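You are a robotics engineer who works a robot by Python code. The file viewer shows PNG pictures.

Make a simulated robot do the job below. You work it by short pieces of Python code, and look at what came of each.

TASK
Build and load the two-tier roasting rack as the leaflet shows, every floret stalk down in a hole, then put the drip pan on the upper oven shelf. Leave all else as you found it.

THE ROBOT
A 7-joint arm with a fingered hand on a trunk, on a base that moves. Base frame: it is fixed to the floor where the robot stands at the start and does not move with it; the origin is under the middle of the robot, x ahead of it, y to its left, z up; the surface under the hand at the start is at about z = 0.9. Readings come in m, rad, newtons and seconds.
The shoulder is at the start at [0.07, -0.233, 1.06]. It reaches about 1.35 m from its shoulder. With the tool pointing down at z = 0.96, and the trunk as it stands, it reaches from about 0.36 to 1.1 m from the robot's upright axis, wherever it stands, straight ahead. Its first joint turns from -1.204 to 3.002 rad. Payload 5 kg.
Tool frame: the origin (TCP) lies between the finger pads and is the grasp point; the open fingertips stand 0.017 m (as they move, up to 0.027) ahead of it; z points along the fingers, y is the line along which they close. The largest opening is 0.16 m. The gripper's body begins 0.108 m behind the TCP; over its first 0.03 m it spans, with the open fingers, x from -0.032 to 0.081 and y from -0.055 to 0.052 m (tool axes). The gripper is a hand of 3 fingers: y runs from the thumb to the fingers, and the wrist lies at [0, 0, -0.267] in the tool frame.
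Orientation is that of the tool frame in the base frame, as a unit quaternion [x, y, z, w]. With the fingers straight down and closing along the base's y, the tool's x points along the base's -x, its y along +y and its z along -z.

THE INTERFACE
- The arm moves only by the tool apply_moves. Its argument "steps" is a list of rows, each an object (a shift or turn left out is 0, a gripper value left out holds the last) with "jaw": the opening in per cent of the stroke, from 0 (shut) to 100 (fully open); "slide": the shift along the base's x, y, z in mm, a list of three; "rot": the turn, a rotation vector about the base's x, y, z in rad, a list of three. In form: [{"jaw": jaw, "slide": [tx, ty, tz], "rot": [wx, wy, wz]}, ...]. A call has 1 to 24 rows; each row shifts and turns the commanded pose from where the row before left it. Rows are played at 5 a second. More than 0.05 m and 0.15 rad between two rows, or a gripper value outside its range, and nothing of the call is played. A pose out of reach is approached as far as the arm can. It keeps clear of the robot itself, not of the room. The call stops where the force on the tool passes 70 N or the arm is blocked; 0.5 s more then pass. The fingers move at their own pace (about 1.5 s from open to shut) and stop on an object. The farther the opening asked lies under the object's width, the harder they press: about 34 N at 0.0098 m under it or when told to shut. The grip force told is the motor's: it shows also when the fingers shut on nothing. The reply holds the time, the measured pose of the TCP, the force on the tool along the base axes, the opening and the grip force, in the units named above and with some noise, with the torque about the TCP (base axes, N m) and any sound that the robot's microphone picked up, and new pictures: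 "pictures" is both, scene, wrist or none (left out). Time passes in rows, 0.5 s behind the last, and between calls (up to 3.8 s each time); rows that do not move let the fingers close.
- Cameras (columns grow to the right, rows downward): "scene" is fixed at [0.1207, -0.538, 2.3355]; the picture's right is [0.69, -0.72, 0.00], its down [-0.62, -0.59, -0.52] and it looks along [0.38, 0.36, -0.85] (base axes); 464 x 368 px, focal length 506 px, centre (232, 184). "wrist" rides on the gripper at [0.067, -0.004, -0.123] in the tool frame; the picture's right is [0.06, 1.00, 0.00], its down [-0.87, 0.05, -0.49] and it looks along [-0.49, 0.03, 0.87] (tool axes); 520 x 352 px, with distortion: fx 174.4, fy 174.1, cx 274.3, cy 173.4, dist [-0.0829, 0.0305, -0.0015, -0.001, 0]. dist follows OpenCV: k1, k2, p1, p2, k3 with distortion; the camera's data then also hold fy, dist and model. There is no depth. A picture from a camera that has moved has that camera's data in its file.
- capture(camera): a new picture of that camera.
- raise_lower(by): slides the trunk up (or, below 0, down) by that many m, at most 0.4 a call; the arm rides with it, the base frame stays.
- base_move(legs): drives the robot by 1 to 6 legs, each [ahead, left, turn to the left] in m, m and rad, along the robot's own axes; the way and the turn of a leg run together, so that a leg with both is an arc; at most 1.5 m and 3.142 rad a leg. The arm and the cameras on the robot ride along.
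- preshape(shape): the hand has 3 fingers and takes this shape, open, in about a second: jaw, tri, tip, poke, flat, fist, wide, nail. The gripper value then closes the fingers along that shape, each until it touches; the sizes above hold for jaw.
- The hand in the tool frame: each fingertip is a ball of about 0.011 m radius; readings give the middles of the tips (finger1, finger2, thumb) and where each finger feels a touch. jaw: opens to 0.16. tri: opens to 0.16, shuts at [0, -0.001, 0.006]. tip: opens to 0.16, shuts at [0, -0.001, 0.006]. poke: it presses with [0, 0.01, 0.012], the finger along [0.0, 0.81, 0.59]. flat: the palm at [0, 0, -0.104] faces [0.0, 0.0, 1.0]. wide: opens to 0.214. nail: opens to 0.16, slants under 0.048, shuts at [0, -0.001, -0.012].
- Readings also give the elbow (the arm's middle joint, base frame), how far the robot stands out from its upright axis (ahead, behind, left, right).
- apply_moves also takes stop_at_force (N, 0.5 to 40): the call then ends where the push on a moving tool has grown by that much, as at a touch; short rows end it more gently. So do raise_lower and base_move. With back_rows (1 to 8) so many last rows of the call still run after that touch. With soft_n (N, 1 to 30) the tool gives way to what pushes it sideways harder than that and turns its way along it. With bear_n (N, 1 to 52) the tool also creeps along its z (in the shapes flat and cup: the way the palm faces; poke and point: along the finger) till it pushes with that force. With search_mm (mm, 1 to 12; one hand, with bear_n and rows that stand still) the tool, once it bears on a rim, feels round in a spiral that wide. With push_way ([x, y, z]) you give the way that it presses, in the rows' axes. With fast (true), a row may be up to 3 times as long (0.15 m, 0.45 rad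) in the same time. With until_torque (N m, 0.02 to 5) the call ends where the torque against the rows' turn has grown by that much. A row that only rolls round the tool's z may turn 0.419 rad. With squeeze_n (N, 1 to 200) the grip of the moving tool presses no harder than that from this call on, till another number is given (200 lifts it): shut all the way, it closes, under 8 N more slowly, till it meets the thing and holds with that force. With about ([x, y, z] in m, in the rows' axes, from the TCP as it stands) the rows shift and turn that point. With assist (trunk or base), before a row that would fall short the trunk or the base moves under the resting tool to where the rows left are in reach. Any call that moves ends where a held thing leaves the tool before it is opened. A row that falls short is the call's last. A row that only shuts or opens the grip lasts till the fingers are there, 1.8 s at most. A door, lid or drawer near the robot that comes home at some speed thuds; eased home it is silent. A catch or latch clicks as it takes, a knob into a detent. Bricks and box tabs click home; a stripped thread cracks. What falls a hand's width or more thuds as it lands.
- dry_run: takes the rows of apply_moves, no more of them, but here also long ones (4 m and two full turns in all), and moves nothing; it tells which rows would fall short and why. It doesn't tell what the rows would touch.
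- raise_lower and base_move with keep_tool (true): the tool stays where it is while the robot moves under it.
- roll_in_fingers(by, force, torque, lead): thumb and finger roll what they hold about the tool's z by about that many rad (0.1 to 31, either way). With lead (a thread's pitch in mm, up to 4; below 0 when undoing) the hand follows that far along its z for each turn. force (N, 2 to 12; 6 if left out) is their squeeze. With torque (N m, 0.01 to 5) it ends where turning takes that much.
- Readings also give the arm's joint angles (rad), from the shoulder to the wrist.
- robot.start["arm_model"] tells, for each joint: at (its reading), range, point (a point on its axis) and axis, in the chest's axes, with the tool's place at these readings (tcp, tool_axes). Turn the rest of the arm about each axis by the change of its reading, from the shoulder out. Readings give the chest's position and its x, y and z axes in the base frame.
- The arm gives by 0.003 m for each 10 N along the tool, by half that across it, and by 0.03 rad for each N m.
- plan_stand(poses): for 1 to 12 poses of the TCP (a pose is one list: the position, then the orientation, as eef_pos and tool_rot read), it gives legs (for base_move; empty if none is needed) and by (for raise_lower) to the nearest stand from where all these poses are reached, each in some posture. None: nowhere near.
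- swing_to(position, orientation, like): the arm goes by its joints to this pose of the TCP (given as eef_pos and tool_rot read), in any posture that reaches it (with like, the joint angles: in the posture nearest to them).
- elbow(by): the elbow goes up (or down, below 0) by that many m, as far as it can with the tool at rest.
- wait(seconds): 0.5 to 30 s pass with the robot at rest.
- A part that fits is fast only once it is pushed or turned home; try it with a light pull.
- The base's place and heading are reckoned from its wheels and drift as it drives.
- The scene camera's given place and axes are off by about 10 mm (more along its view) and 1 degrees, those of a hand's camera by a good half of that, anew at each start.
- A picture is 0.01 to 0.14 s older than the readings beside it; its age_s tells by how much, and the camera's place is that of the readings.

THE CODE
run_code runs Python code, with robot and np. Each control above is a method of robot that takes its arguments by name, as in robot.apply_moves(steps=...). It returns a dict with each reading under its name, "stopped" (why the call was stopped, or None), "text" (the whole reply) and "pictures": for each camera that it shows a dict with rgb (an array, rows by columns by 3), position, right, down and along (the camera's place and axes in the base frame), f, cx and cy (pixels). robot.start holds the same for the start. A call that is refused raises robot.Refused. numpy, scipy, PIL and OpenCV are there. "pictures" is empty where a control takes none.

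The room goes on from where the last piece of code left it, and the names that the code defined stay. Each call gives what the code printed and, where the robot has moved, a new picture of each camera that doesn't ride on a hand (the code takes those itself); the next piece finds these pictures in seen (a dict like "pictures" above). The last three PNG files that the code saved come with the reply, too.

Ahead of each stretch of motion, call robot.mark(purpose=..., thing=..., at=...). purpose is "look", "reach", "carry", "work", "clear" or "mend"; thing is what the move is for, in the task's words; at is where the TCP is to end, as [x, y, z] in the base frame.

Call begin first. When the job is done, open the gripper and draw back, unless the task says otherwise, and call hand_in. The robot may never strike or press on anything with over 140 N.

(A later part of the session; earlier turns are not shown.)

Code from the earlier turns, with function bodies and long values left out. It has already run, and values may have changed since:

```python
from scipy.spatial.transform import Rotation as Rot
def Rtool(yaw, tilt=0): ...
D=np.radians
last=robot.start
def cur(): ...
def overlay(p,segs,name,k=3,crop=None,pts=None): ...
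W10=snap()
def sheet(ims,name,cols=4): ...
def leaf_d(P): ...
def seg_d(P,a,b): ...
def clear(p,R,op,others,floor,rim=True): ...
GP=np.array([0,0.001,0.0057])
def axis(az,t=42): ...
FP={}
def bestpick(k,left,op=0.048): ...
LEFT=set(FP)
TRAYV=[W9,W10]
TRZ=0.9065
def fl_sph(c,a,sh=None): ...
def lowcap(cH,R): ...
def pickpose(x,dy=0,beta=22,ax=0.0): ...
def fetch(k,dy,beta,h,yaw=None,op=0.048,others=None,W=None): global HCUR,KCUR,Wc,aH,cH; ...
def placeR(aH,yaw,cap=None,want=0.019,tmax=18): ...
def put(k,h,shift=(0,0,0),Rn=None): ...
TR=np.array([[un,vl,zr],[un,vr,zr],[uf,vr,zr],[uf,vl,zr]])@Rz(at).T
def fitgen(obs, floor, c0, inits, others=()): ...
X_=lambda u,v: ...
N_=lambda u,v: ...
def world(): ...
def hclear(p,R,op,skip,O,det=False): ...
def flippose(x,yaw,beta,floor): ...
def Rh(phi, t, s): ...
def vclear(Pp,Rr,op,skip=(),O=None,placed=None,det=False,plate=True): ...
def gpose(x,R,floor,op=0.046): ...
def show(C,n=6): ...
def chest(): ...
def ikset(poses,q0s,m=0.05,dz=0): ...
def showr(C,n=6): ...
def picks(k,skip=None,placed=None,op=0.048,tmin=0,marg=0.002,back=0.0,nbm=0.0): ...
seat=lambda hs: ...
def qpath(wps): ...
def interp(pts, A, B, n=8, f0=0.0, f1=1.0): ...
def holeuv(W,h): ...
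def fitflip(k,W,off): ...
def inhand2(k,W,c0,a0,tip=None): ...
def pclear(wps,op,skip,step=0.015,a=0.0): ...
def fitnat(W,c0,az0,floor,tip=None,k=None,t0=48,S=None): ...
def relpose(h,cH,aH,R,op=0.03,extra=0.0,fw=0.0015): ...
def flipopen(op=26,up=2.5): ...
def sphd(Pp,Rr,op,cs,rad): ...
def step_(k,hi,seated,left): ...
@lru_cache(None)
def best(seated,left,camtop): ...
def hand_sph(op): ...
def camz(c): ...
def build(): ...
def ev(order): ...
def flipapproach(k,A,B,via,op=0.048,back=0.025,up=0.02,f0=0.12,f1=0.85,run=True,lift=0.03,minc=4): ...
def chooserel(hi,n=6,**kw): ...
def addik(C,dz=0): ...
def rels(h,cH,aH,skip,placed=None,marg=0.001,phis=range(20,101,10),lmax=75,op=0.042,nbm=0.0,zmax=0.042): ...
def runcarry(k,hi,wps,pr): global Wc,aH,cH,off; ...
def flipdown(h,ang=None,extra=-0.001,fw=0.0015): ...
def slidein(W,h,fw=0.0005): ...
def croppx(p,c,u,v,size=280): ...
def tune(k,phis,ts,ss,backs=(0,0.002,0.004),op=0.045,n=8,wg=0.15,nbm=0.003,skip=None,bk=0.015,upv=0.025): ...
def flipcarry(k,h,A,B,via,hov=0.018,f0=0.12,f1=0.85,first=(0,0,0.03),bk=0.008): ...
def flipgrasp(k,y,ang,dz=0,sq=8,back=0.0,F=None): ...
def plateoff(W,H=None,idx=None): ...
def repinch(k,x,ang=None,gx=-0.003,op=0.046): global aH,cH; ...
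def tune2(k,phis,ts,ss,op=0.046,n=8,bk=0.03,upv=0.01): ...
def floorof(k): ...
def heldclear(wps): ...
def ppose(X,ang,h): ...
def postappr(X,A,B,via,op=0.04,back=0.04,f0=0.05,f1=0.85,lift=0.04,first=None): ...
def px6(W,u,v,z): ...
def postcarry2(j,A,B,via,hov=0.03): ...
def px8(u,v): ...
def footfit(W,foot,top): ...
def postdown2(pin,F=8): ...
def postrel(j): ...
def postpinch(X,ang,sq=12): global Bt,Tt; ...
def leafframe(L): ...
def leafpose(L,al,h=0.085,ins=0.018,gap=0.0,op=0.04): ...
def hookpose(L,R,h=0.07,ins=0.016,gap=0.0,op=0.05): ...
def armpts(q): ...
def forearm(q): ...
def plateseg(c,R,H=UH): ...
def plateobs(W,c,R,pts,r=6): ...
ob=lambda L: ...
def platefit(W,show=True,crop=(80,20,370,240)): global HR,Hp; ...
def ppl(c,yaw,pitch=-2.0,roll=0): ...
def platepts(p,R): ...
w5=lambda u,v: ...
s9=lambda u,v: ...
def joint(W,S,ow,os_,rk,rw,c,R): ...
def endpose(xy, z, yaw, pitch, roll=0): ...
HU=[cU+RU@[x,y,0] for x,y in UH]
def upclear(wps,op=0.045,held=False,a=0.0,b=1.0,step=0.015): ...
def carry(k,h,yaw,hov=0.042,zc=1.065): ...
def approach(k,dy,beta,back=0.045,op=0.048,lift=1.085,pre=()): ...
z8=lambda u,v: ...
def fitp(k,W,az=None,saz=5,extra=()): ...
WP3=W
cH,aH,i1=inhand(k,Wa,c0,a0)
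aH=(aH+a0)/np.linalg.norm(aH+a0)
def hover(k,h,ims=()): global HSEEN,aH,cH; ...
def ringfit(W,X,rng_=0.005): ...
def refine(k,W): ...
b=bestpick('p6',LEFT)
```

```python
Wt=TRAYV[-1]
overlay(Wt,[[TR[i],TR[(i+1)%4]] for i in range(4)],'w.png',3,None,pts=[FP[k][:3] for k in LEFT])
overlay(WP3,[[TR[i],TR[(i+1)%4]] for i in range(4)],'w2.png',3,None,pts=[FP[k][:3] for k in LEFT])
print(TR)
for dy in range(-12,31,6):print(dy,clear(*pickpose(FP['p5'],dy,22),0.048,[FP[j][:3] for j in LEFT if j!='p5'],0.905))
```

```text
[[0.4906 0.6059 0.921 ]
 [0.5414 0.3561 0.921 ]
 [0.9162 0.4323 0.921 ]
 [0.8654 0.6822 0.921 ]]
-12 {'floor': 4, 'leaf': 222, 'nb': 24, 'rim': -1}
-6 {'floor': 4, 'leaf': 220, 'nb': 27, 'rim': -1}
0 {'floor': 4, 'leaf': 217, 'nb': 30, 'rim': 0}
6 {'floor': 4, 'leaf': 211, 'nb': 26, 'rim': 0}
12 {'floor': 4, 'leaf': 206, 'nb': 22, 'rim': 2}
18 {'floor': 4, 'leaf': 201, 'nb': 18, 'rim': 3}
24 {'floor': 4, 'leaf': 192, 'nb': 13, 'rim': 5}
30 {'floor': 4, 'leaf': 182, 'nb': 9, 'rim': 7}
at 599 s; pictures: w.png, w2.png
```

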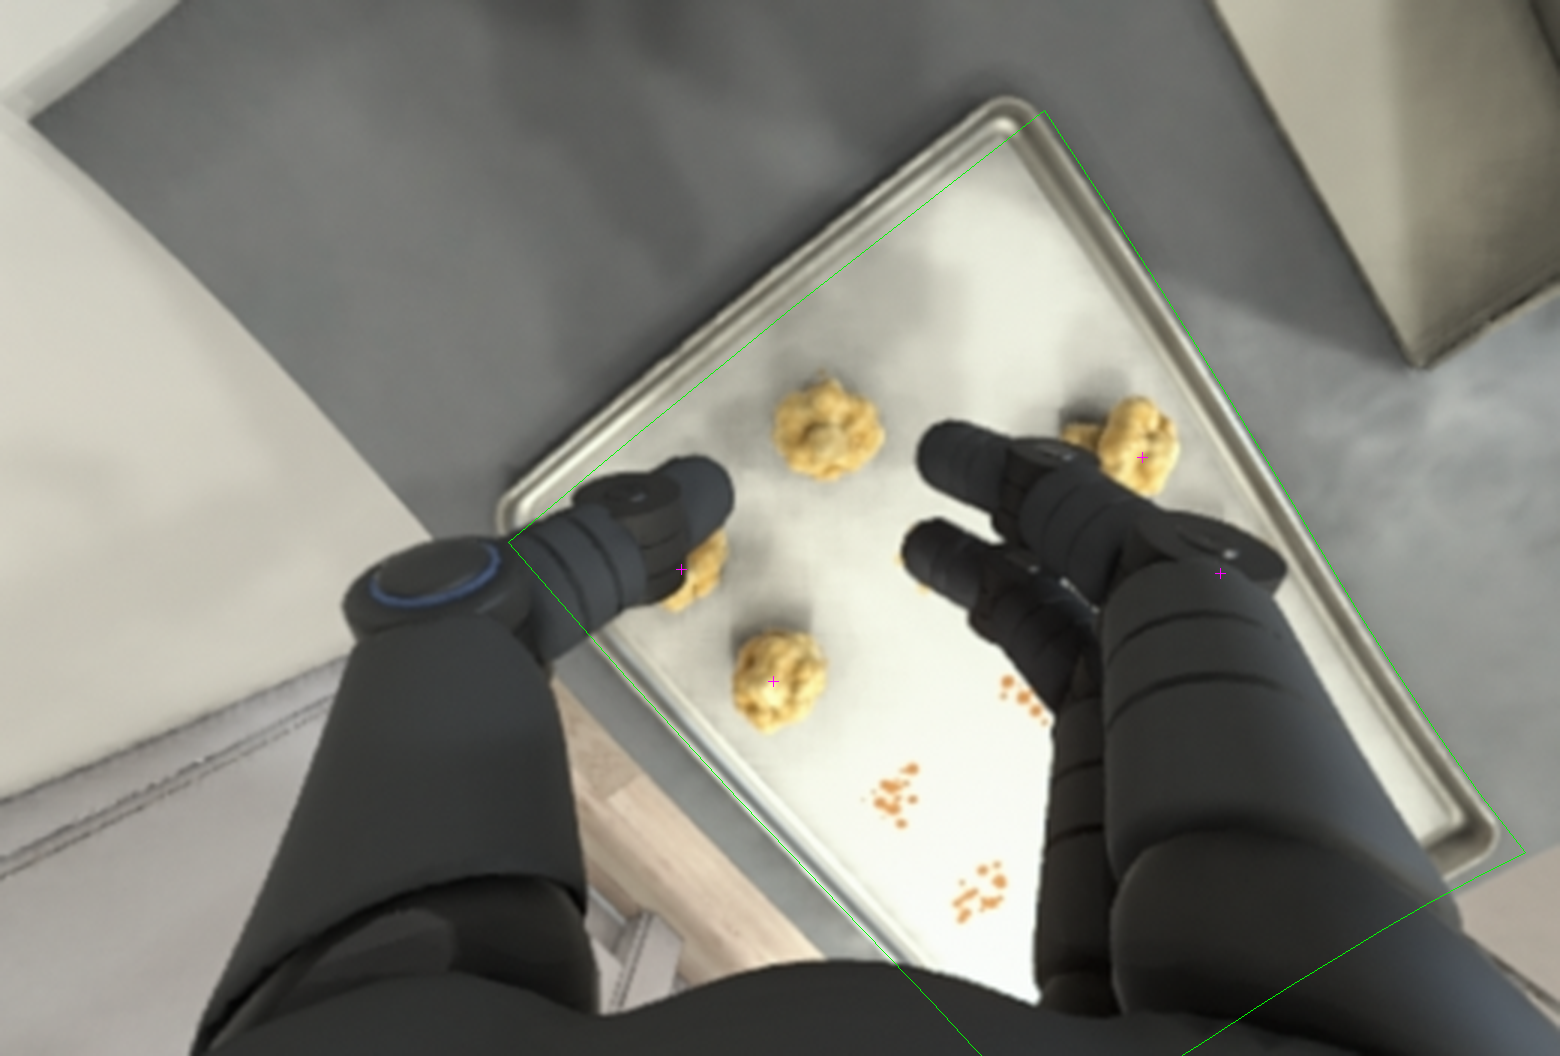

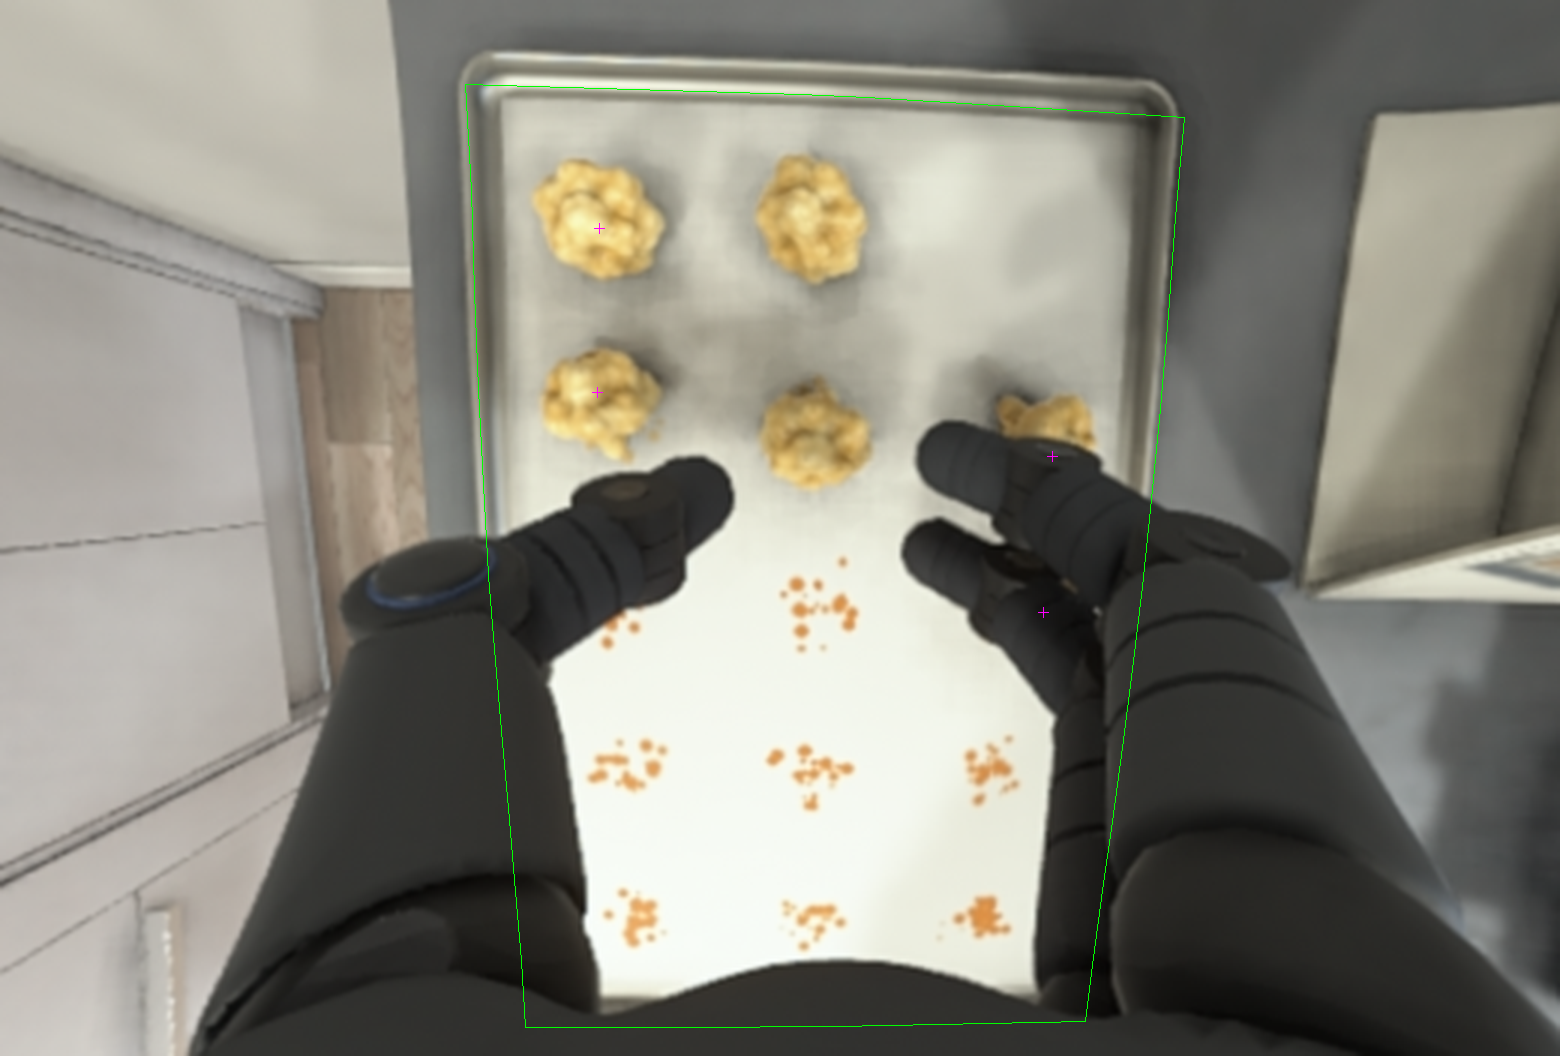

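```python
ut=(TR[2]-TR[1])/np.linalg.norm(TR[2]-TR[1]);vt=np.array([-ut[1],ut[0],0])
TR=TR+ut*0.009;TR[[1,2]]+=vt*0.004;TR[[0,3]]+=vt*0.000
x,im=fitp('p2',Wt,None,10,extra=[(WP3,0.7)]);FP['p2']=x;FP['p1'][:2]+=[0.004,0.003]
sheet([im],'d.png',1)
fetch('p5',18,22,HU[2])
```

```text
p2 [ 0.7862  0.4506  0.9257 40.1741 47.2507] -> [ 0.7899  0.4533  0.9255 39.5453 47.271 ] 88.8
approach 0 {'plate': (49, 37), 'obs': (26, 35), 'leaf': (33, 62), 'nb': (25, 3)}
t 603.4 pos [0.8109, 0.6134, 0.9734] F [-0.8, 0.2, 0.5] M [0.02, 0.01, 0.03] open 0.0471 grip 0.0 q [ 1.6   0.33 -2.04  1.83 -0.9  -0.41 -2.22] stopped None
  > joints allow a turn about the tool's z of: [5.411, -1.047]
p5 [ 0.8268  0.6258  0.9257 21.6295 46.5888] -> [ 0.8264  0.6267  0.9257 21.6126 46.6922] 36.5
clear {'floor': 3, 'leaf': 202, 'nb': 18, 'rim': 2}
t 605.7 pos [0.8244, 0.6259, 0.9314] F [-0.2, -0.9, 0.7] M [-0.03, 0.03, -0.01] open 0.0278 grip 6.1 q [ 1.54  0.31 -2.05  1.74 -0.84 -0.42 -2.28] stopped None
  > mean force: [-0.08, -0.16, 0.45]
  > touch: [[0.0072, 0.0155, 0.0049], [-0.0111, 0.0215, 0.0093], [-0.0012, -0.0171, 0.0066]]
  > joints allow a turn about the tool's z of: [5.585, -0.873]
in hand: cap [ 0.0005 -0.0017  0.0054] axis [0.4087 0.3469 0.8442] tip [0.0099 0.0062 0.0248] gamma 25.8 was [-0.0003  0.0007  0.0061] [0.3815 0.2313 0.895 ]
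yaw 130 {'leaf': 98, 'nb': 25, 'obs': 86}
carry 0 {'plate': (16, 98), 'obs': (39, 76), 'leaf': (26, 44), 'nb': (34, 98)}
t 609.9 pos [0.7216, -0.0035, 1.0405] F [-0.7, -0.3, 1.0] M [-0.01, 0.01, 0.03] open 0.0256 grip 5.3 q [ 1.67  1.42 -1.98  1.96 -1.2   0.17 -1.5 ] stopped None
  > touch: [[0.0099, 0.0167, 0.0062], [-0.0105, 0.0199, 0.0102], [-0.0013, -0.0158, 0.0076]]
  > joints allow a turn about the tool's z of: [4.538, -1.396]
in hand: cap [ 0.0009 -0.0013  0.0054] axis [0.5147 0.3475 0.7838] tip [0.0127 0.0067 0.0234] gamma 33.3 was [ 0.0005 -0.0017  0.0054] [0.4087 0.3469 0.8442]
holes seen [(2, array([ 3.5, -0.5])), (5, array([ 2., -0.]))]
at 610 s; pictures: scene, d.png, c.png, w.png
```

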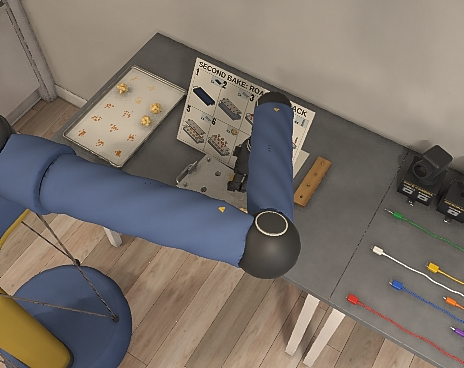

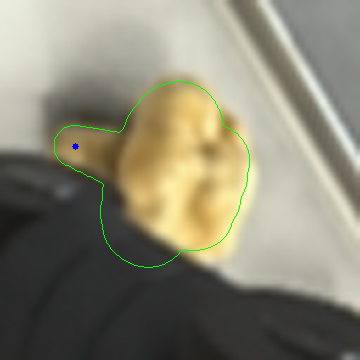

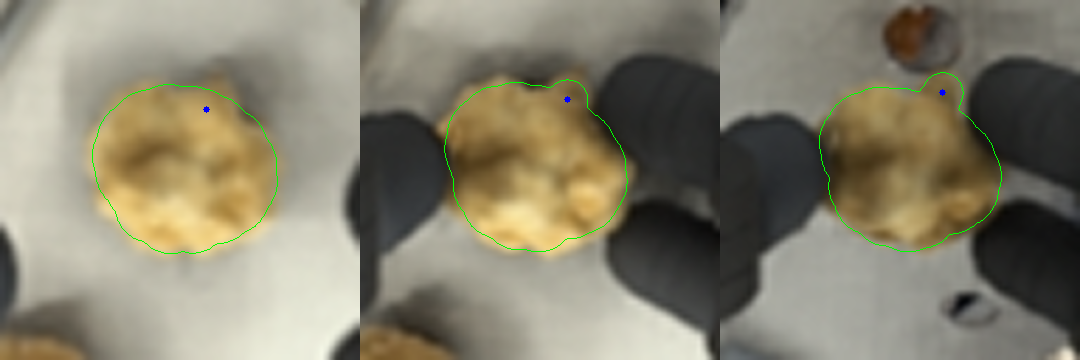

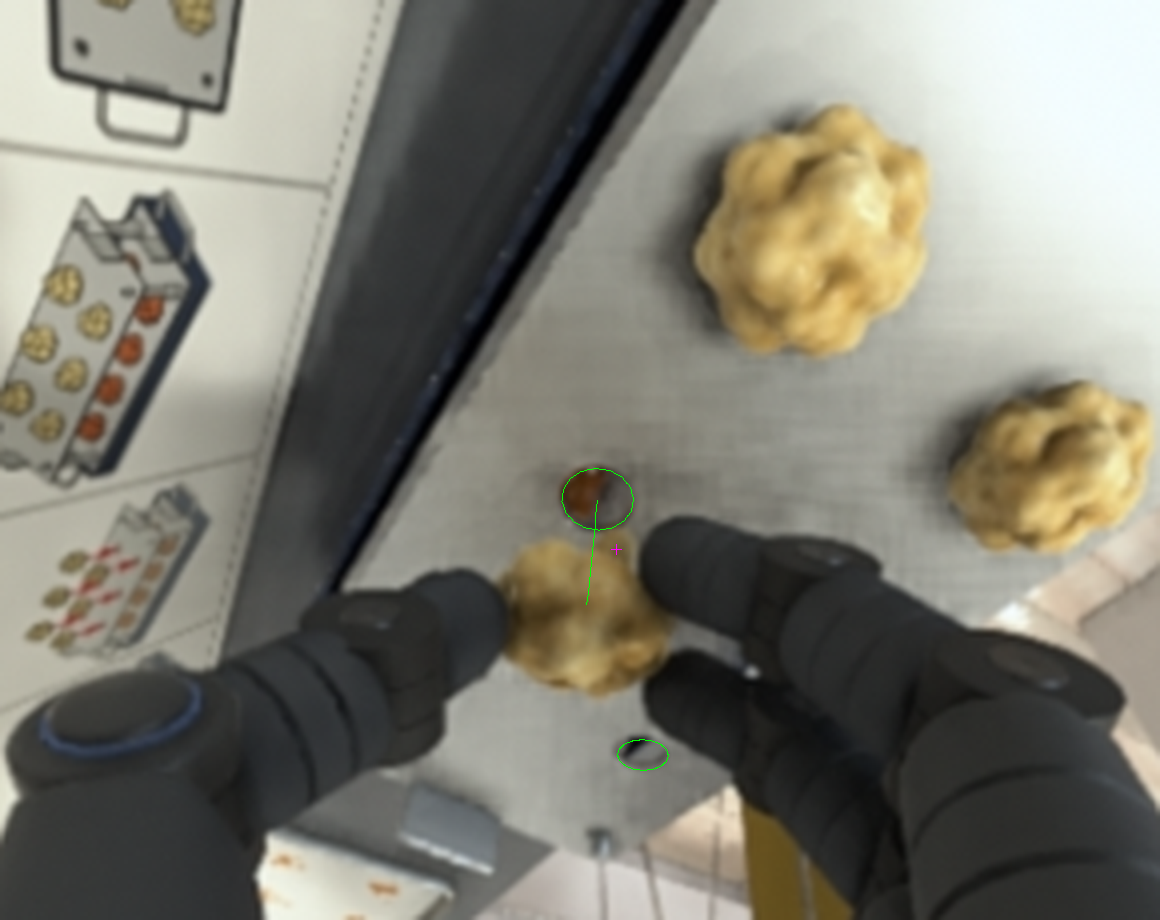

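```python
R0=cur()[1];Rn=placeR(aH,130)
ln=lambda R:np.degrees(np.arccos(-(R@aH)[2]))
print(ln(R0),lowcap(cH,R0),ln(Rn),lowcap(cH,Rn),np.degrees(Rot.from_matrix(Rn@R0.T).magnitude()))
put('p5',HSEEN,Rn=Rn if ln(R0)>21 else None)
for k in LEFT: print(k,bestpick(k,LEFT))
```

```text
23.83521478201582 0.020312085472921283 18.999999999999876 0.02213354469309746 7.408357817400009
cap over plate 0.0221 lean 19 left [-0.0007 -0.0001 -0.0011] F [0.4, 0.5, 0.2]
t 614.7 pos [0.7301, -0.0096, 1.0658] F [-0.1, 0.0, -0.3] M [0.0, 0.01, -0.01] open 0.0423 grip 0.2 q [ 1.67  1.43 -1.92  1.88 -1.26  0.34 -1.56] stopped None
  > joints allow a turn about the tool's z of: [4.538, -1.396]
p4 (0.08000000000000007, -24, 22, {'floor': 4, 'leaf': 207, 'nb': 79, 'rim': 2})
p2 (-6.1000000000000005, 30, 15, {'floor': 6, 'leaf': 47, 'nb': 1, 'rim': -3})
p1 (-3.44, 18, 22, {'floor': 4, 'leaf': 29, 'nb': 0, 'rim': -2})
at 615 s; pictures: scene, p.png
```

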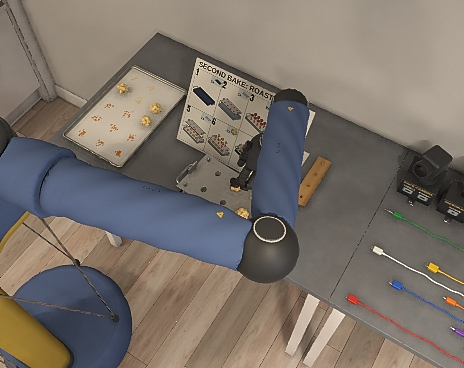

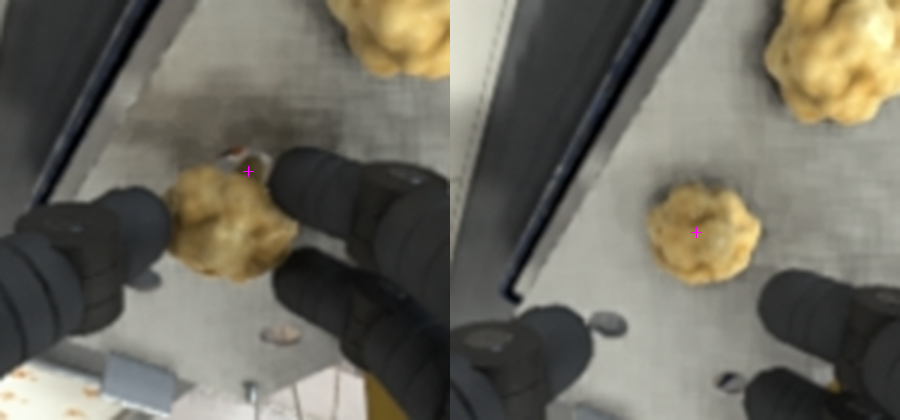

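```python
def pickopts(k,left,n=4):
    global GP
    G0=GP.copy();out=[]
    for op in (0.042,0.044,0.046,0.048):
        for gy in (0.0,0.001,0.002,0.003,0.004):
            GP=np.array([0,gy,G0[2]]);t=op/2+0.011
            own=min(t+gy-0.011-0.0195,np.hypot(0.015,t-gy)-0.011-0.0195)*1000
            if own<2.4:continue
            for dy in range(-36,37,6):
                for beta in (22,15):
                    c=clear(*pickpose(FP[k],dy,beta),op,[FP[j][:3] for j in left if j!=k],0.905)
                    out.append((round(min(c['nb'],c['rim'],c['leaf']-10,own+1,5)-abs(dy)*0.08-(22-beta)*0.1,2),op,gy,dy,beta,round(own,1),c))
    GP=G0;out.sort(key=lambda t:-t[0]);return out[:n]
for k,L in [('p4',{'p4'}),('p1',{'p1','p2'}),('p2',{'p1','p2'}),('p1',{'p1'}),('p2',{'p2'})]:
    print(k,L);[print('  ',o) for o in pickopts(k,L)]
```

```text
p4 {'p4'}
   (np.float64(2.12), 0.042, 0.002, -24, 22, np.float64(3.0), {'floor': 4, 'leaf': 206, 'nb': 1000, 'rim': 5})
   (np.float64(2.12), 0.044, 0.003, -24, 22, np.float64(3.0), {'floor': 4, 'leaf': 205, 'nb': 1000, 'rim': 5})
   (np.float64(2.12), 0.046, 0.004, -24, 22, np.float64(3.0), {'floor': 4, 'leaf': 204, 'nb': 1000, 'rim': 5})
   (2.08, 0.044, 0.002, -24, 22, np.float64(3.9), {'floor': 4, 'leaf': 206, 'nb': 1000, 'rim': 4})
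p1 {'p1', 'p2'}
   (-2.14, 0.042, 0.001, 18, 15, 2.5, {'floor': 5, 'leaf': 61, 'nb': 1, 'rim': 0})
   (-2.14, 0.044, 0.0, 18, 15, 2.5, {'floor': 5, 'leaf': 61, 'nb': 2, 'rim': 0})
   (-2.44, 0.042, 0.001, 18, 22, 2.5, {'floor': 4, 'leaf': 29, 'nb': 0, 'rim': -1})
   (-2.44, 0.042, 0.002, 18, 22, np.float64(3.0), {'floor': 4, 'leaf': 29, 'nb': 0, 'rim': -1})
p2 {'p1', 'p2'}
   (-4.1, 0.042, 0.001, 30, 15, 2.5, {'floor': 6, 'leaf': 47, 'nb': 2, 'rim': -1})
   (-4.1, 0.042, 0.002, 30, 15, np.float64(3.0), {'floor': 6, 'leaf': 48, 'nb': 2, 'rim': -1})
   (-4.1, 0.044, 0.002, 30, 15, np.float64(3.9), {'floor': 6, 'leaf': 48, 'nb': 2, 'rim': -1})
   (-4.1, 0.044, 0.003, 30, 15, np.float64(3.0), {'floor': 6, 'leaf': 49, 'nb': 1, 'rim': -1})
p1 {'p1'}
   (4.52, 0.046, 0.001, -6, 22, 4.5, {'floor': 4, 'leaf': 31, 'nb': 1000, 'rim': 6})
   (4.52, 0.046, 0.002, -6, 22, np.float64(4.8), {'floor': 4, 'leaf': 31, 'nb': 1000, 'rim': 6})
   (4.52, 0.048, 0.0, -6, 22, 4.5, {'floor': 4, 'leaf': 30, 'nb': 1000, 'rim': 6})
   (4.52, 0.048, 0.001, -6, 22, 5.5, {'floor': 4, 'leaf': 31, 'nb': 1000, 'rim': 6})
p2 {'p2'}
   (-2.58, 0.042, 0.002, 36, 15, np.float64(3.0), {'floor': 6, 'leaf': 46, 'nb': 1000, 'rim': 1})
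   (-2.58, 0.044, 0.003, 36, 15, np.float64(3.0), {'floor': 6, 'leaf': 47, 'nb': 1000, 'rim': 1})
   (-2.58, 0.046, 0.004, 36, 15, np.float64(3.0), {'floor': 6, 'leaf': 48, 'nb': 1000, 'rim': 1})
   (-2.88, 0.042, 0.002, 36, 22, np.float64(3.0), {'floor': 4, 'leaf': 32, 'nb': 1000, 'rim': 0})
at 615 s; pictures: none, as the robot has not moved
```

```python
G0=GP.copy();GP=np.array([0,0.002,G0[2]])
print(clear(*pickpose(FP['p4'],-20,22),0.044,[],0.905))
fetch('p4',-20,22,HU[3],op=0.044)
GP=G0
overlay(TRAYV[-1],[[TR[i],TR[(i+1)%4]] for i in range(4)],'d.png',3,None,pts=[FP[k][:3] for k in LEFT])
```

```text
{'floor': 4, 'leaf': 213, 'nb': 1000, 'rim': 3}
approach 0.02 {'plate': (48, 26), 'obs': (25, 23), 'leaf': (31, 54), 'nb': (24, 4)}
t 619.2 pos [0.7902, 0.6145, 0.9736] F [0.7, 0.1, 1.1] M [0.01, -0.04, -0.03] open 0.0424 grip 0.1 q [ 1.55  0.15 -2.01  1.31 -1.2   0.46  1.37] stopped None
  > joints allow a turn about the tool's z of: [1.745, -4.712]
p4 [   0.7715    0.6159    0.9257 -160.1087   48.0294] -> [   0.7716    0.615     0.9256 -161.6416   48.0368] 55.5
clear {'floor': 2, 'leaf': 209, 'nb': 79, 'rim': 4}
t 622.0 pos [0.7743, 0.6136, 0.9317] F [0.3, -0.6, 0.6] M [0.0, -0.01, -0.02] open 0.0266 grip 5.8 q [ 1.49  0.15 -2.01  1.31 -1.18  0.41  1.4 ] stopped None
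  > mean force: [-0.33, -0.11, 0.39]
  > touch: [[0.0105, 0.0178, 0.0084], [-0.0098, 0.0142, 0.0094], [0.0004, -0.0172, 0.0068]]
  > joints allow a turn about the tool's z of: [1.745, -4.712]
in hand: cap [0.0007 0.0026 0.0061] axis [ 0.431  -0.2314  0.8722] tip [ 0.0106 -0.0027  0.0261] gamma 26.3 was [0.0002 0.0013 0.0067] [ 0.3971 -0.2531  0.8822]
yaw -10 {'leaf': 177, 'nb': 9, 'obs': 62}
carry 0 {'plate': (15, 98), 'obs': (24, 74), 'leaf': (87, 48), 'nb': (24, 98)}
t 626.3 pos [0.6457, -0.02, 1.0395] F [0.2, 0.6, 0.6] M [0.0, -0.03, 0.0] open 0.0263 grip 5.4 q [ 1.74  1.85 -2.17  2.38 -0.76 -0.49  0.65] stopped None
  > touch: [[0.0106, 0.0174, 0.007], [-0.0113, 0.014, 0.0091], [0.0011, -0.0168, 0.0053]]
  > joints allow a turn about the tool's z of: [2.269, -3.665]
in hand: cap [0.0001 0.0021 0.0058] axis [ 0.4848 -0.2389  0.8414] tip [ 0.0112 -0.0034  0.0252] gamma 29.9 was [0.0007 0.0026 0.0061] [ 0.431  -0.2314  0.8722]
holes seen [(3, array([-2.5,  1. ])), (5, array([-2.5,  0.5]))]
at 626 s; pictures: scene, c.png, w.png, d.png
```

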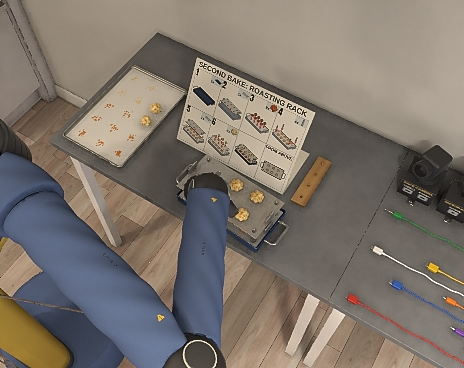

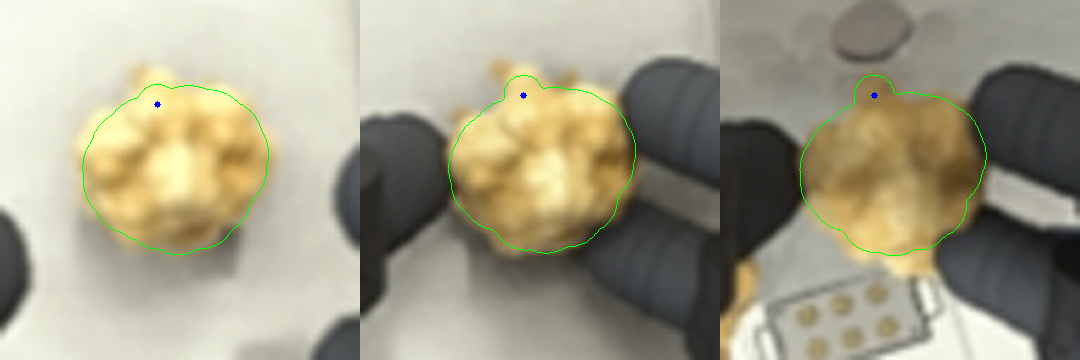

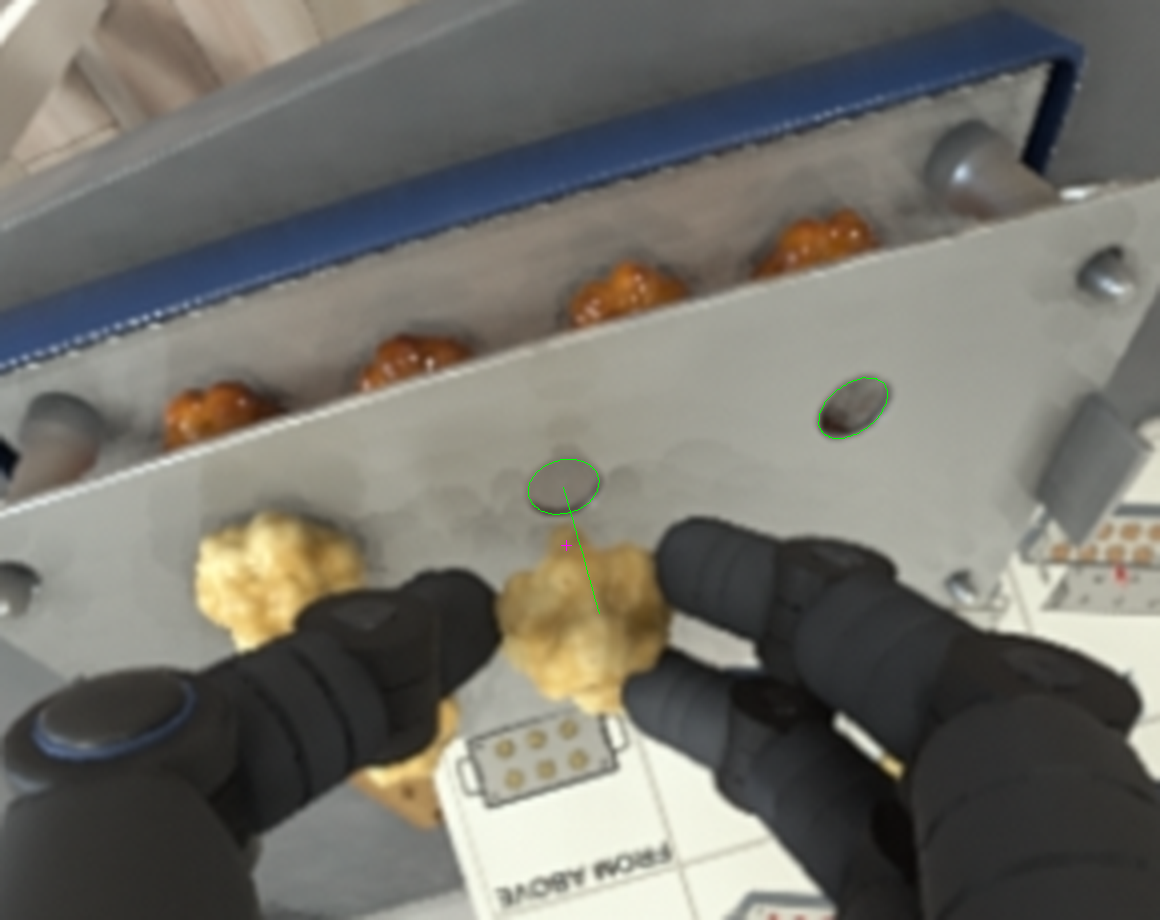

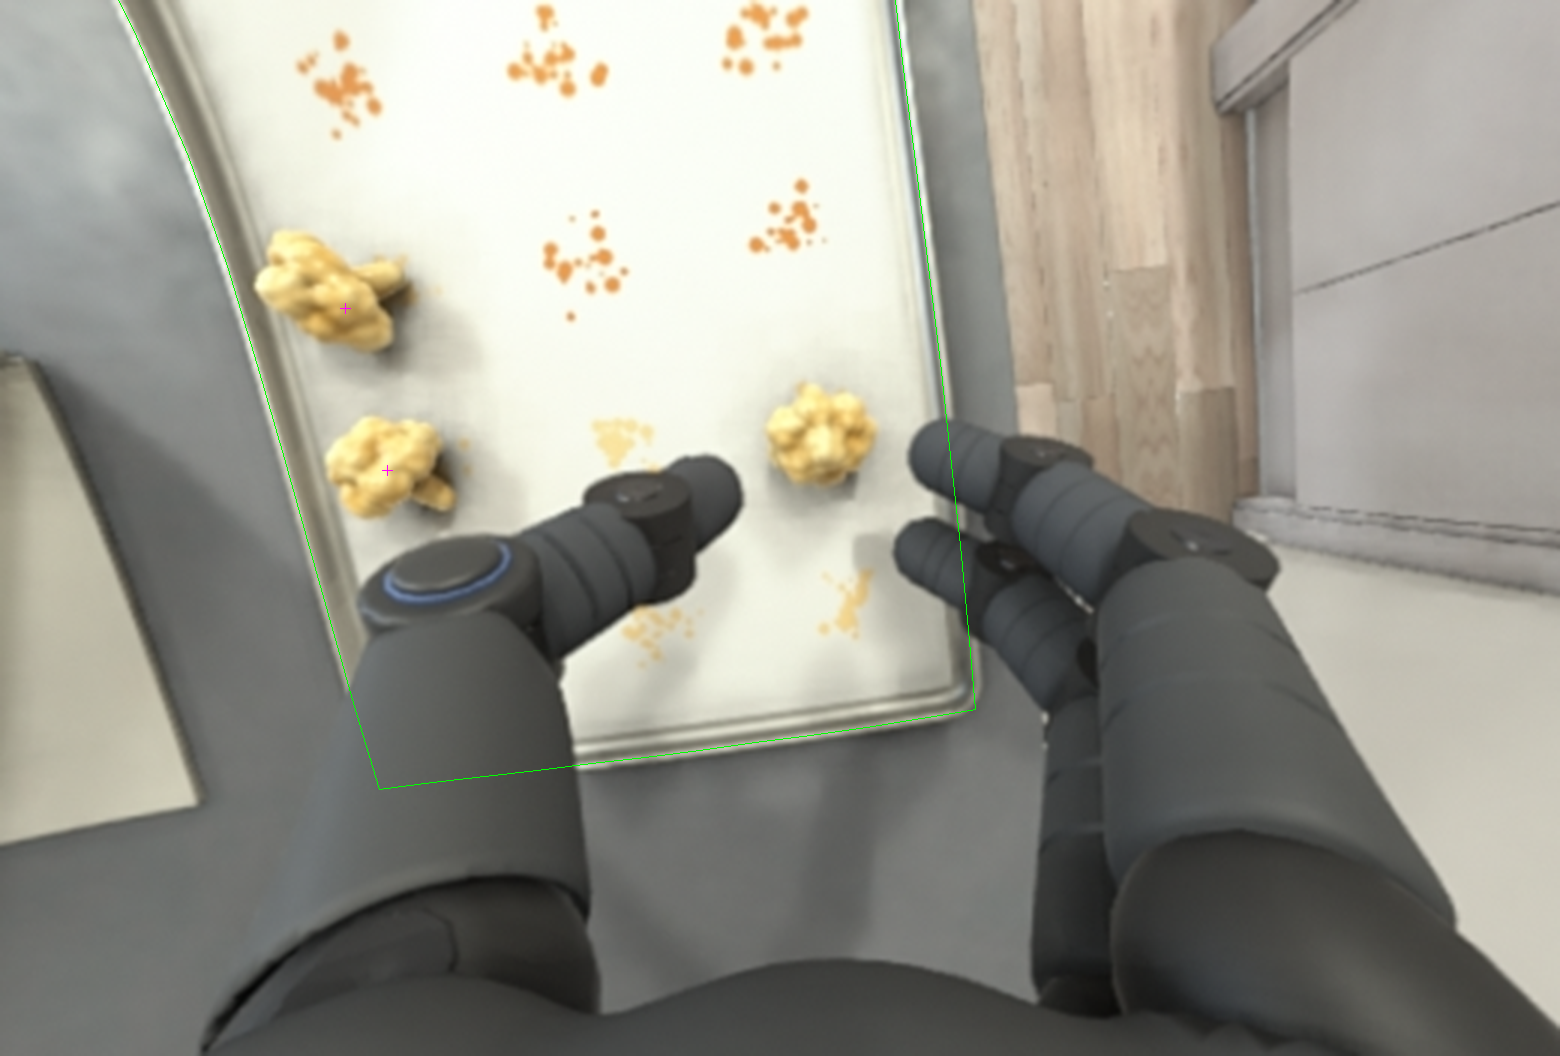

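```python
R0=cur()[1];print(ln(R0),lowcap(cH,R0))
put('p4',HSEEN,Rn=placeR(aH,-10) if ln(R0)>21.5 else None)
WP4=TRAYV[-1];ims=[]
for k in ('p1','p2'):
    x,im=fitp(k,WP4,None,15,extra=[(Wt,0.7)] if k=='p2' else [(W10,0.5)]);FP[k]=x;ims.append(im)
sheet(ims,'c.png',2)
for k,L in [('p1',{'p1','p2'}),('p2',{'p1','p2'}),('p1',{'p1'}),('p2',{'p2'})]:
    print(k,L);[print('  ',o) for o in pickopts(k,L)]
```

```text
3.6092326298403785 0.018863254647643837
cap over plate 0.0189 lean 4 left [ 0.0011 -0.0008  0.0003] F [-1.2, 0.0, 1.8]
t 630.5 pos [0.6391, -0.0202, 1.0621] F [0.2, 0.0, 0.2] M [-0.04, 0.0, 0.01] open 0.0436 grip 0.0 q [ 1.68  1.87 -2.06  2.42 -0.81 -0.47  0.7 ] stopped None
  > joints allow a turn about the tool's z of: [2.269, -3.665]
p1 [  0.7322   0.44     0.9251 140.0924  48.3024] -> [  0.7304   0.4357   0.9258 141.5193  48.2353] 91.0
p2 [ 0.7899  0.4533  0.9255 39.5453 47.271 ] -> [ 0.7876  0.4525  0.9255 38.325  47.6705] 75.8
p1 {'p1', 'p2'}
   (-4.88, 0.042, 0.001, -36, 22, 2.5, {'floor': 4, 'leaf': 46, 'nb': -2, 'rim': 9})
   (-4.88, 0.042, 0.002, -36, 22, np.float64(3.0), {'floor': 4, 'leaf': 47, 'nb': -2, 'rim': 9})
   (-4.88, 0.044, 0.002, -36, 22, np.float64(3.9), {'floor': 4, 'leaf': 47, 'nb': -2, 'rim': 9})
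   (-4.88, 0.044, 0.003, -36, 22, np.float64(3.0), {'floor': 4, 'leaf': 47, 'nb': -2, 'rim': 9})
p2 {'p1', 'p2'}
   (-3.58, 0.042, 0.001, 36, 15, 2.5, {'floor': 6, 'leaf': 46, 'nb': 1, 'rim': 0})
   (-3.58, 0.042, 0.002, 36, 15, np.float64(3.0), {'floor': 6, 'leaf': 47, 'nb': 1, 'rim': 0})
   (-3.58, 0.044, 0.002, 36, 15, np.float64(3.9), {'floor': 6, 'leaf': 47, 'nb': 1, 'rim': 0})
   (-3.58, 0.044, 0.003, 36, 15, np.float64(3.0), {'floor': 6, 'leaf': 48, 'nb': 0, 'rim': 0})
p1 {'p1'}
   (4.04, 0.046, 0.001, -12, 22, 4.5, {'floor': 4, 'leaf': 35, 'nb': 1000, 'rim': 5})
   (4.04, 0.046, 0.002, -12, 22, np.float64(4.8), {'floor': 4, 'leaf': 36, 'nb': 1000, 'rim': 5})
   (4.04, 0.048, 0.0, -12, 22, 4.5, {'floor': 4, 'leaf': 35, 'nb': 1000, 'rim': 5})
   (4.04, 0.048, 0.001, -12, 22, 5.5, {'floor': 4, 'leaf': 35, 'nb': 1000, 'rim': 5})
p2 {'p2'}
   (-3.58, 0.042, 0.001, 36, 15, 2.5, {'floor': 6, 'leaf': 46, 'nb': 1000, 'rim': 0})
   (-3.58, 0.042, 0.002, 36, 15, np.float64(3.0), {'floor': 6, 'leaf': 47, 'nb': 1000, 'rim': 0})
   (-3.58, 0.044, 0.002, 36, 15, np.float64(3.9), {'floor': 6, 'leaf': 47, 'nb': 1000, 'rim': 0})
   (-3.58, 0.044, 0.003, 36, 15, np.float64(3.0), {'floor': 6, 'leaf': 48, 'nb': 1000, 'rim': 0})
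at 631 s; pictures: scene, p.png, c.png
```

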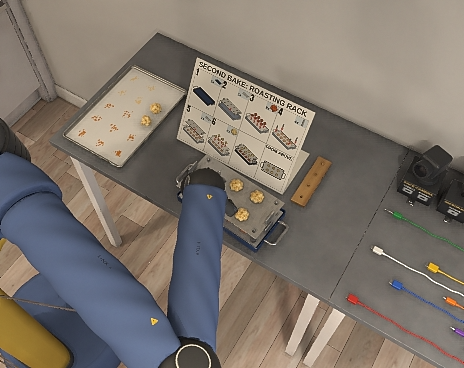

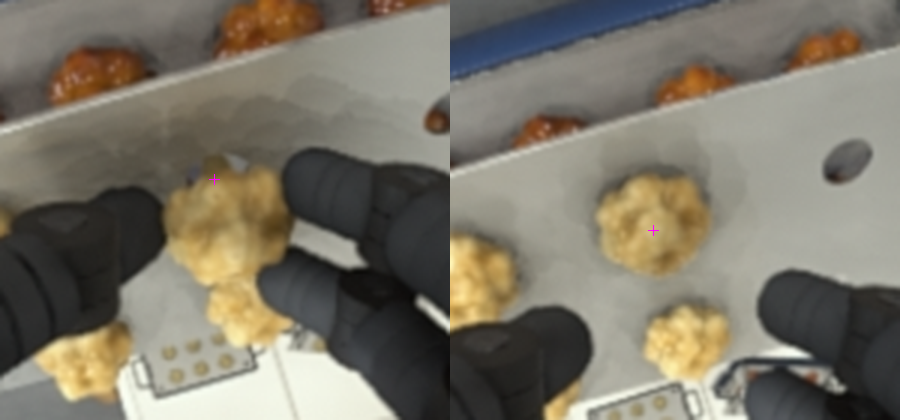

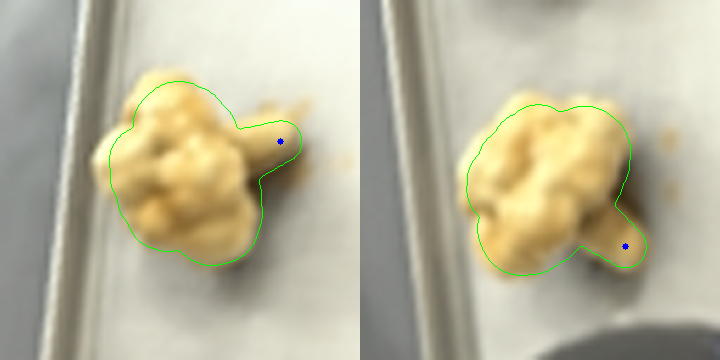

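```python
ROLL=0
def pickpose(x,dy=0,beta=22,ax=0.0):
    a=axis(x[3],x[4]);R=Rot.from_rotvec(a*D(ROLL)).as_matrix()@Rtool(D(x[3]+180+dy),-D(beta));p=x[:3]+ax*a-R@GP
    low=(p+np.array([[0.015,0.03,0.006],[-0.015,0.03,0.006],[0,-0.03,0.005]])@R.T)[:,2].min()-0.011
    p[2]+=max(0,TRZ+0.002-low);return p,R
def pickopts(k,left,n=5):
    global GP,ROLL
    G0=GP.copy();out=[];x=FP[k];a=axis(*x[3:]);NB=[fl_sph(FP[j][:3],axis(*FP[j][3:])) for j in left if j!=k]
    for op,gy in ((0.044,0.001),(0.044,0.002),(0.046,0.0015)):
        GP=np.array([0,gy,G0[2]]);S=hand_sph(op);r=S[:,3]
        for ROLL in range(-42,43,6):
            for dy in range(-24,25,6):
                for beta in (25,22,18):
                    p,R=pickpose(x,dy,beta);up=p[2]-(x[:3]-R@GP)[2]
                    if up>0.002:continue
                    P=np.concatenate([p-R[:,2]*b+S[:,:3]@R.T for b in(0,0.008,0.016)]);rr=np.tile(r,3)
                    nb=min([(np.linalg.norm(P[:,None]-Q[None],axis=2)-rr[:,None]-q[None]).min() for Q,q in NB]+[1])*1000
                    rim=(min((seg_d(P,TR[i],TR[(i+1)%4])-rr).min() for i in range(4))-0.002)*1000
                    lf=(leaf_d(P)-rr).min()*1000;fl=((P[:,2]-rr).min()-TRZ)*1000;ah=R.T@a
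                    out.append((round(min(nb-1,rim,(lf-18)/2,5)-abs(ah[1])*10-up*500-abs(ROLL)*0.01-abs(22-beta)*0.1,2),op,gy,ROLL,dy,beta,'nb %.0f rim %.0f leaf %.0f floor %.1f'%(nb,rim,lf,fl),np.round(ah,2)))
    GP=G0;ROLL=0;out.sort(key=lambda t:-t[0]);return out[:n]
for k,L in [('p1',{'p1','p2'}),('p2',{'p1','p2'}),('p1',{'p1'}),('p2',{'p2'})]:
    print(k,L);[print('  ',o) for o in pickopts(k,L)]
```

```text
p1 {'p1', 'p2'}
   (np.float64(-4.24), 0.044, 0.001, 0, 12, 22, 'nb -1 rim -3 leaf 25 floor 2.7', array([0.43, 0.16, 0.89]))
   (np.float64(-4.33), 0.044, 0.001, 6, 18, 18, 'nb 0 rim -1 leaf 45 floor 2.1', array([0.47, 0.23, 0.85]))
   (np.float64(-4.64), 0.044, 0.001, 0, 12, 18, 'nb -0 rim -3 leaf 44 floor 3.7', array([0.49, 0.16, 0.86]))
   (np.float64(-4.64), 0.044, 0.002, -6, 0, 18, 'nb -3 rim -3 leaf 48 floor 5.5', array([0.5 , 0.  , 0.86]))
   (np.float64(-4.85), 0.044, 0.002, 6, 18, 18, 'nb 0 rim -2 leaf 45 floor 2.1', array([0.47, 0.23, 0.85]))
p2 {'p1', 'p2'}
   (np.float64(-1.66), 0.044, 0.002, -18, 12, 18, 'nb 6 rim 1 leaf 63 floor 0.6', array([0.48, 0.15, 0.86]))
   (np.float64(-1.74), 0.044, 0.002, -18, 12, 22, 'nb 5 rim 0 leaf 59 floor 0.6', array([0.42, 0.15, 0.9 ]))
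   (np.float64(-2.04), 0.044, 0.001, -18, 12, 18, 'nb 6 rim 0 leaf 63 floor 0.6', array([0.48, 0.15, 0.86]))
   (np.float64(-2.05), 0.044, 0.002, -18, 6, 18, 'nb 11 rim -0 leaf 61 floor 0.6', array([0.49, 0.08, 0.87]))
   (np.float64(-2.14), 0.044, 0.001, -18, 12, 22, 'nb 5 rim -0 leaf 59 floor 0.6', array([0.42, 0.15, 0.9 ]))
p1 {'p1'}
   (np.float64(4.13), 0.044, 0.001, 6, 0, 18, 'nb 1000 rim 5 leaf 43 floor 2.1', array([0.5 , 0.  , 0.86]))
   (np.float64(3.77), 0.044, 0.002, 6, 0, 18, 'nb 1000 rim 5 leaf 43 floor 2.1', array([0.5 , 0.  , 0.86]))
   (np.float64(3.53), 0.046, 0.0015, 6, 0, 18, 'nb 1000 rim 4 leaf 43 floor 2.0', array([0.5 , 0.  , 0.86]))
   (np.float64(3.45), 0.044, 0.001, 0, -12, 22, 'nb 1000 rim 6 leaf 35 floor 2.7', array([ 0.43, -0.16,  0.89]))
   (np.float64(3.45), 0.044, 0.002, 0, -12, 22, 'nb 1000 rim 5 leaf 36 floor 2.7', array([ 0.43, -0.16,  0.89]))
p2 {'p2'}
   (np.float64(1.59), 0.044, 0.001, -24, 18, 22, 'nb 1000 rim 5 leaf 67 floor 0.4', array([0.4 , 0.23, 0.89]))
   (np.float64(1.52), 0.046, 0.0015, -24, 18, 22, 'nb 1000 rim 5 leaf 67 floor 0.1', array([0.4 , 0.23, 0.89]))
   (np.float64(1.2), 0.044, 0.001, -24, 18, 18, 'nb 1000 rim 6 leaf 73 floor 0.4', array([0.46, 0.23, 0.86]))
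   (np.float64(1.13), 0.046, 0.0015, -24, 18, 18, 'nb 1000 rim 6 leaf 73 floor 0.1', array([0.46, 0.23, 0.86]))
   (np.float64(1.11), 0.044, 0.001, -24, 24, 22, 'nb 1000 rim 7 leaf 70 floor 0.4', array([0.37, 0.3 , 0.88]))
at 631 s; pictures: none, as the robot has not moved
```

```python
GP=np.array([0,0.002,G0[2]]);ROLL=-20;TRZ0=TRZ;TRZ=TRZ0+0.001
NOGO=True;w=approach('p2',13,20,op=0.044);NOGO=False
Q,e=qpath(w);print(np.round(Q[::3],2),Q[-1],e)
if e<0.002 and abs(Q[-1][6])<2.9:
    W=approach('p2',13,20,op=0.044)
    x,im=fitp('p2',W,None,6,extra=[(WP4,0.5)]);FP['p2']=x
    x,im2=fitp('p1',W,None,6,extra=[(WP4,1.0)]);sheet([im,im2],'c.png',2)
    overlay(W,[[TR[i],TR[(i+1)%4]] for i in range(4)],'d.png',3,None,pts=[FP[k][:3] for k in LEFT])
```

```text
approach 0 {'plate': (43, 35), 'obs': (26, 32), 'leaf': (37, 80), 'nb': (21, 6)}
[[ 1.47  1.84 -1.92  2.4  -0.72 -0.46  0.69]
 [ 1.18  1.69 -1.55  2.3  -0.84 -0.1   0.31]
 [ 1.14  1.45 -1.38  2.17 -1.16  0.08 -0.08]
 [ 1.47  1.17 -1.71  2.08 -1.34  0.15 -0.46]
 [ 1.72  0.87 -2.05  2.03 -1.31  0.16 -0.81]
 [ 1.78  0.62 -2.17  2.04 -1.29  0.04 -1.16]
 [ 1.77  0.49 -2.19  2.08 -1.27 -0.17 -1.54]
 [ 1.69  0.5  -2.12  2.11 -1.21 -0.43 -2.09]
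 [ 1.54  0.59 -2.01  2.05 -1.03 -0.56 -2.74]] [ 1.5379  0.5853 -2.0116  2.0479 -1.0302 -0.5567 -2.7412] 1.653320282292022e-05
approach 0 {'plate': (43, 35), 'obs': (26, 32), 'leaf': (37, 80), 'nb': (21, 6)}
t 638.7 pos [0.7696, 0.448, 0.9742] F [-0.1, 0.5, -0.4] M [0.02, -0.01, 0.0] open 0.0434 grip 0.0 q [ 1.68  0.5  -2.21  2.07 -0.9  -0.52 -2.66] stopped None
  > joints allow a turn about the tool's z of: [5.76, -0.349]
p2 [ 0.7876  0.4525  0.9255 38.325  47.6705] -> [ 0.7866  0.4551  0.9258 38.2648 47.6613] 47.8
p1 [  0.7304   0.4357   0.9258 141.5193  48.2353] -> [  0.7294   0.4353   0.9254 139.5191  47.7015] 159.8
at 639 s; pictures: scene, c.png, d.png
```

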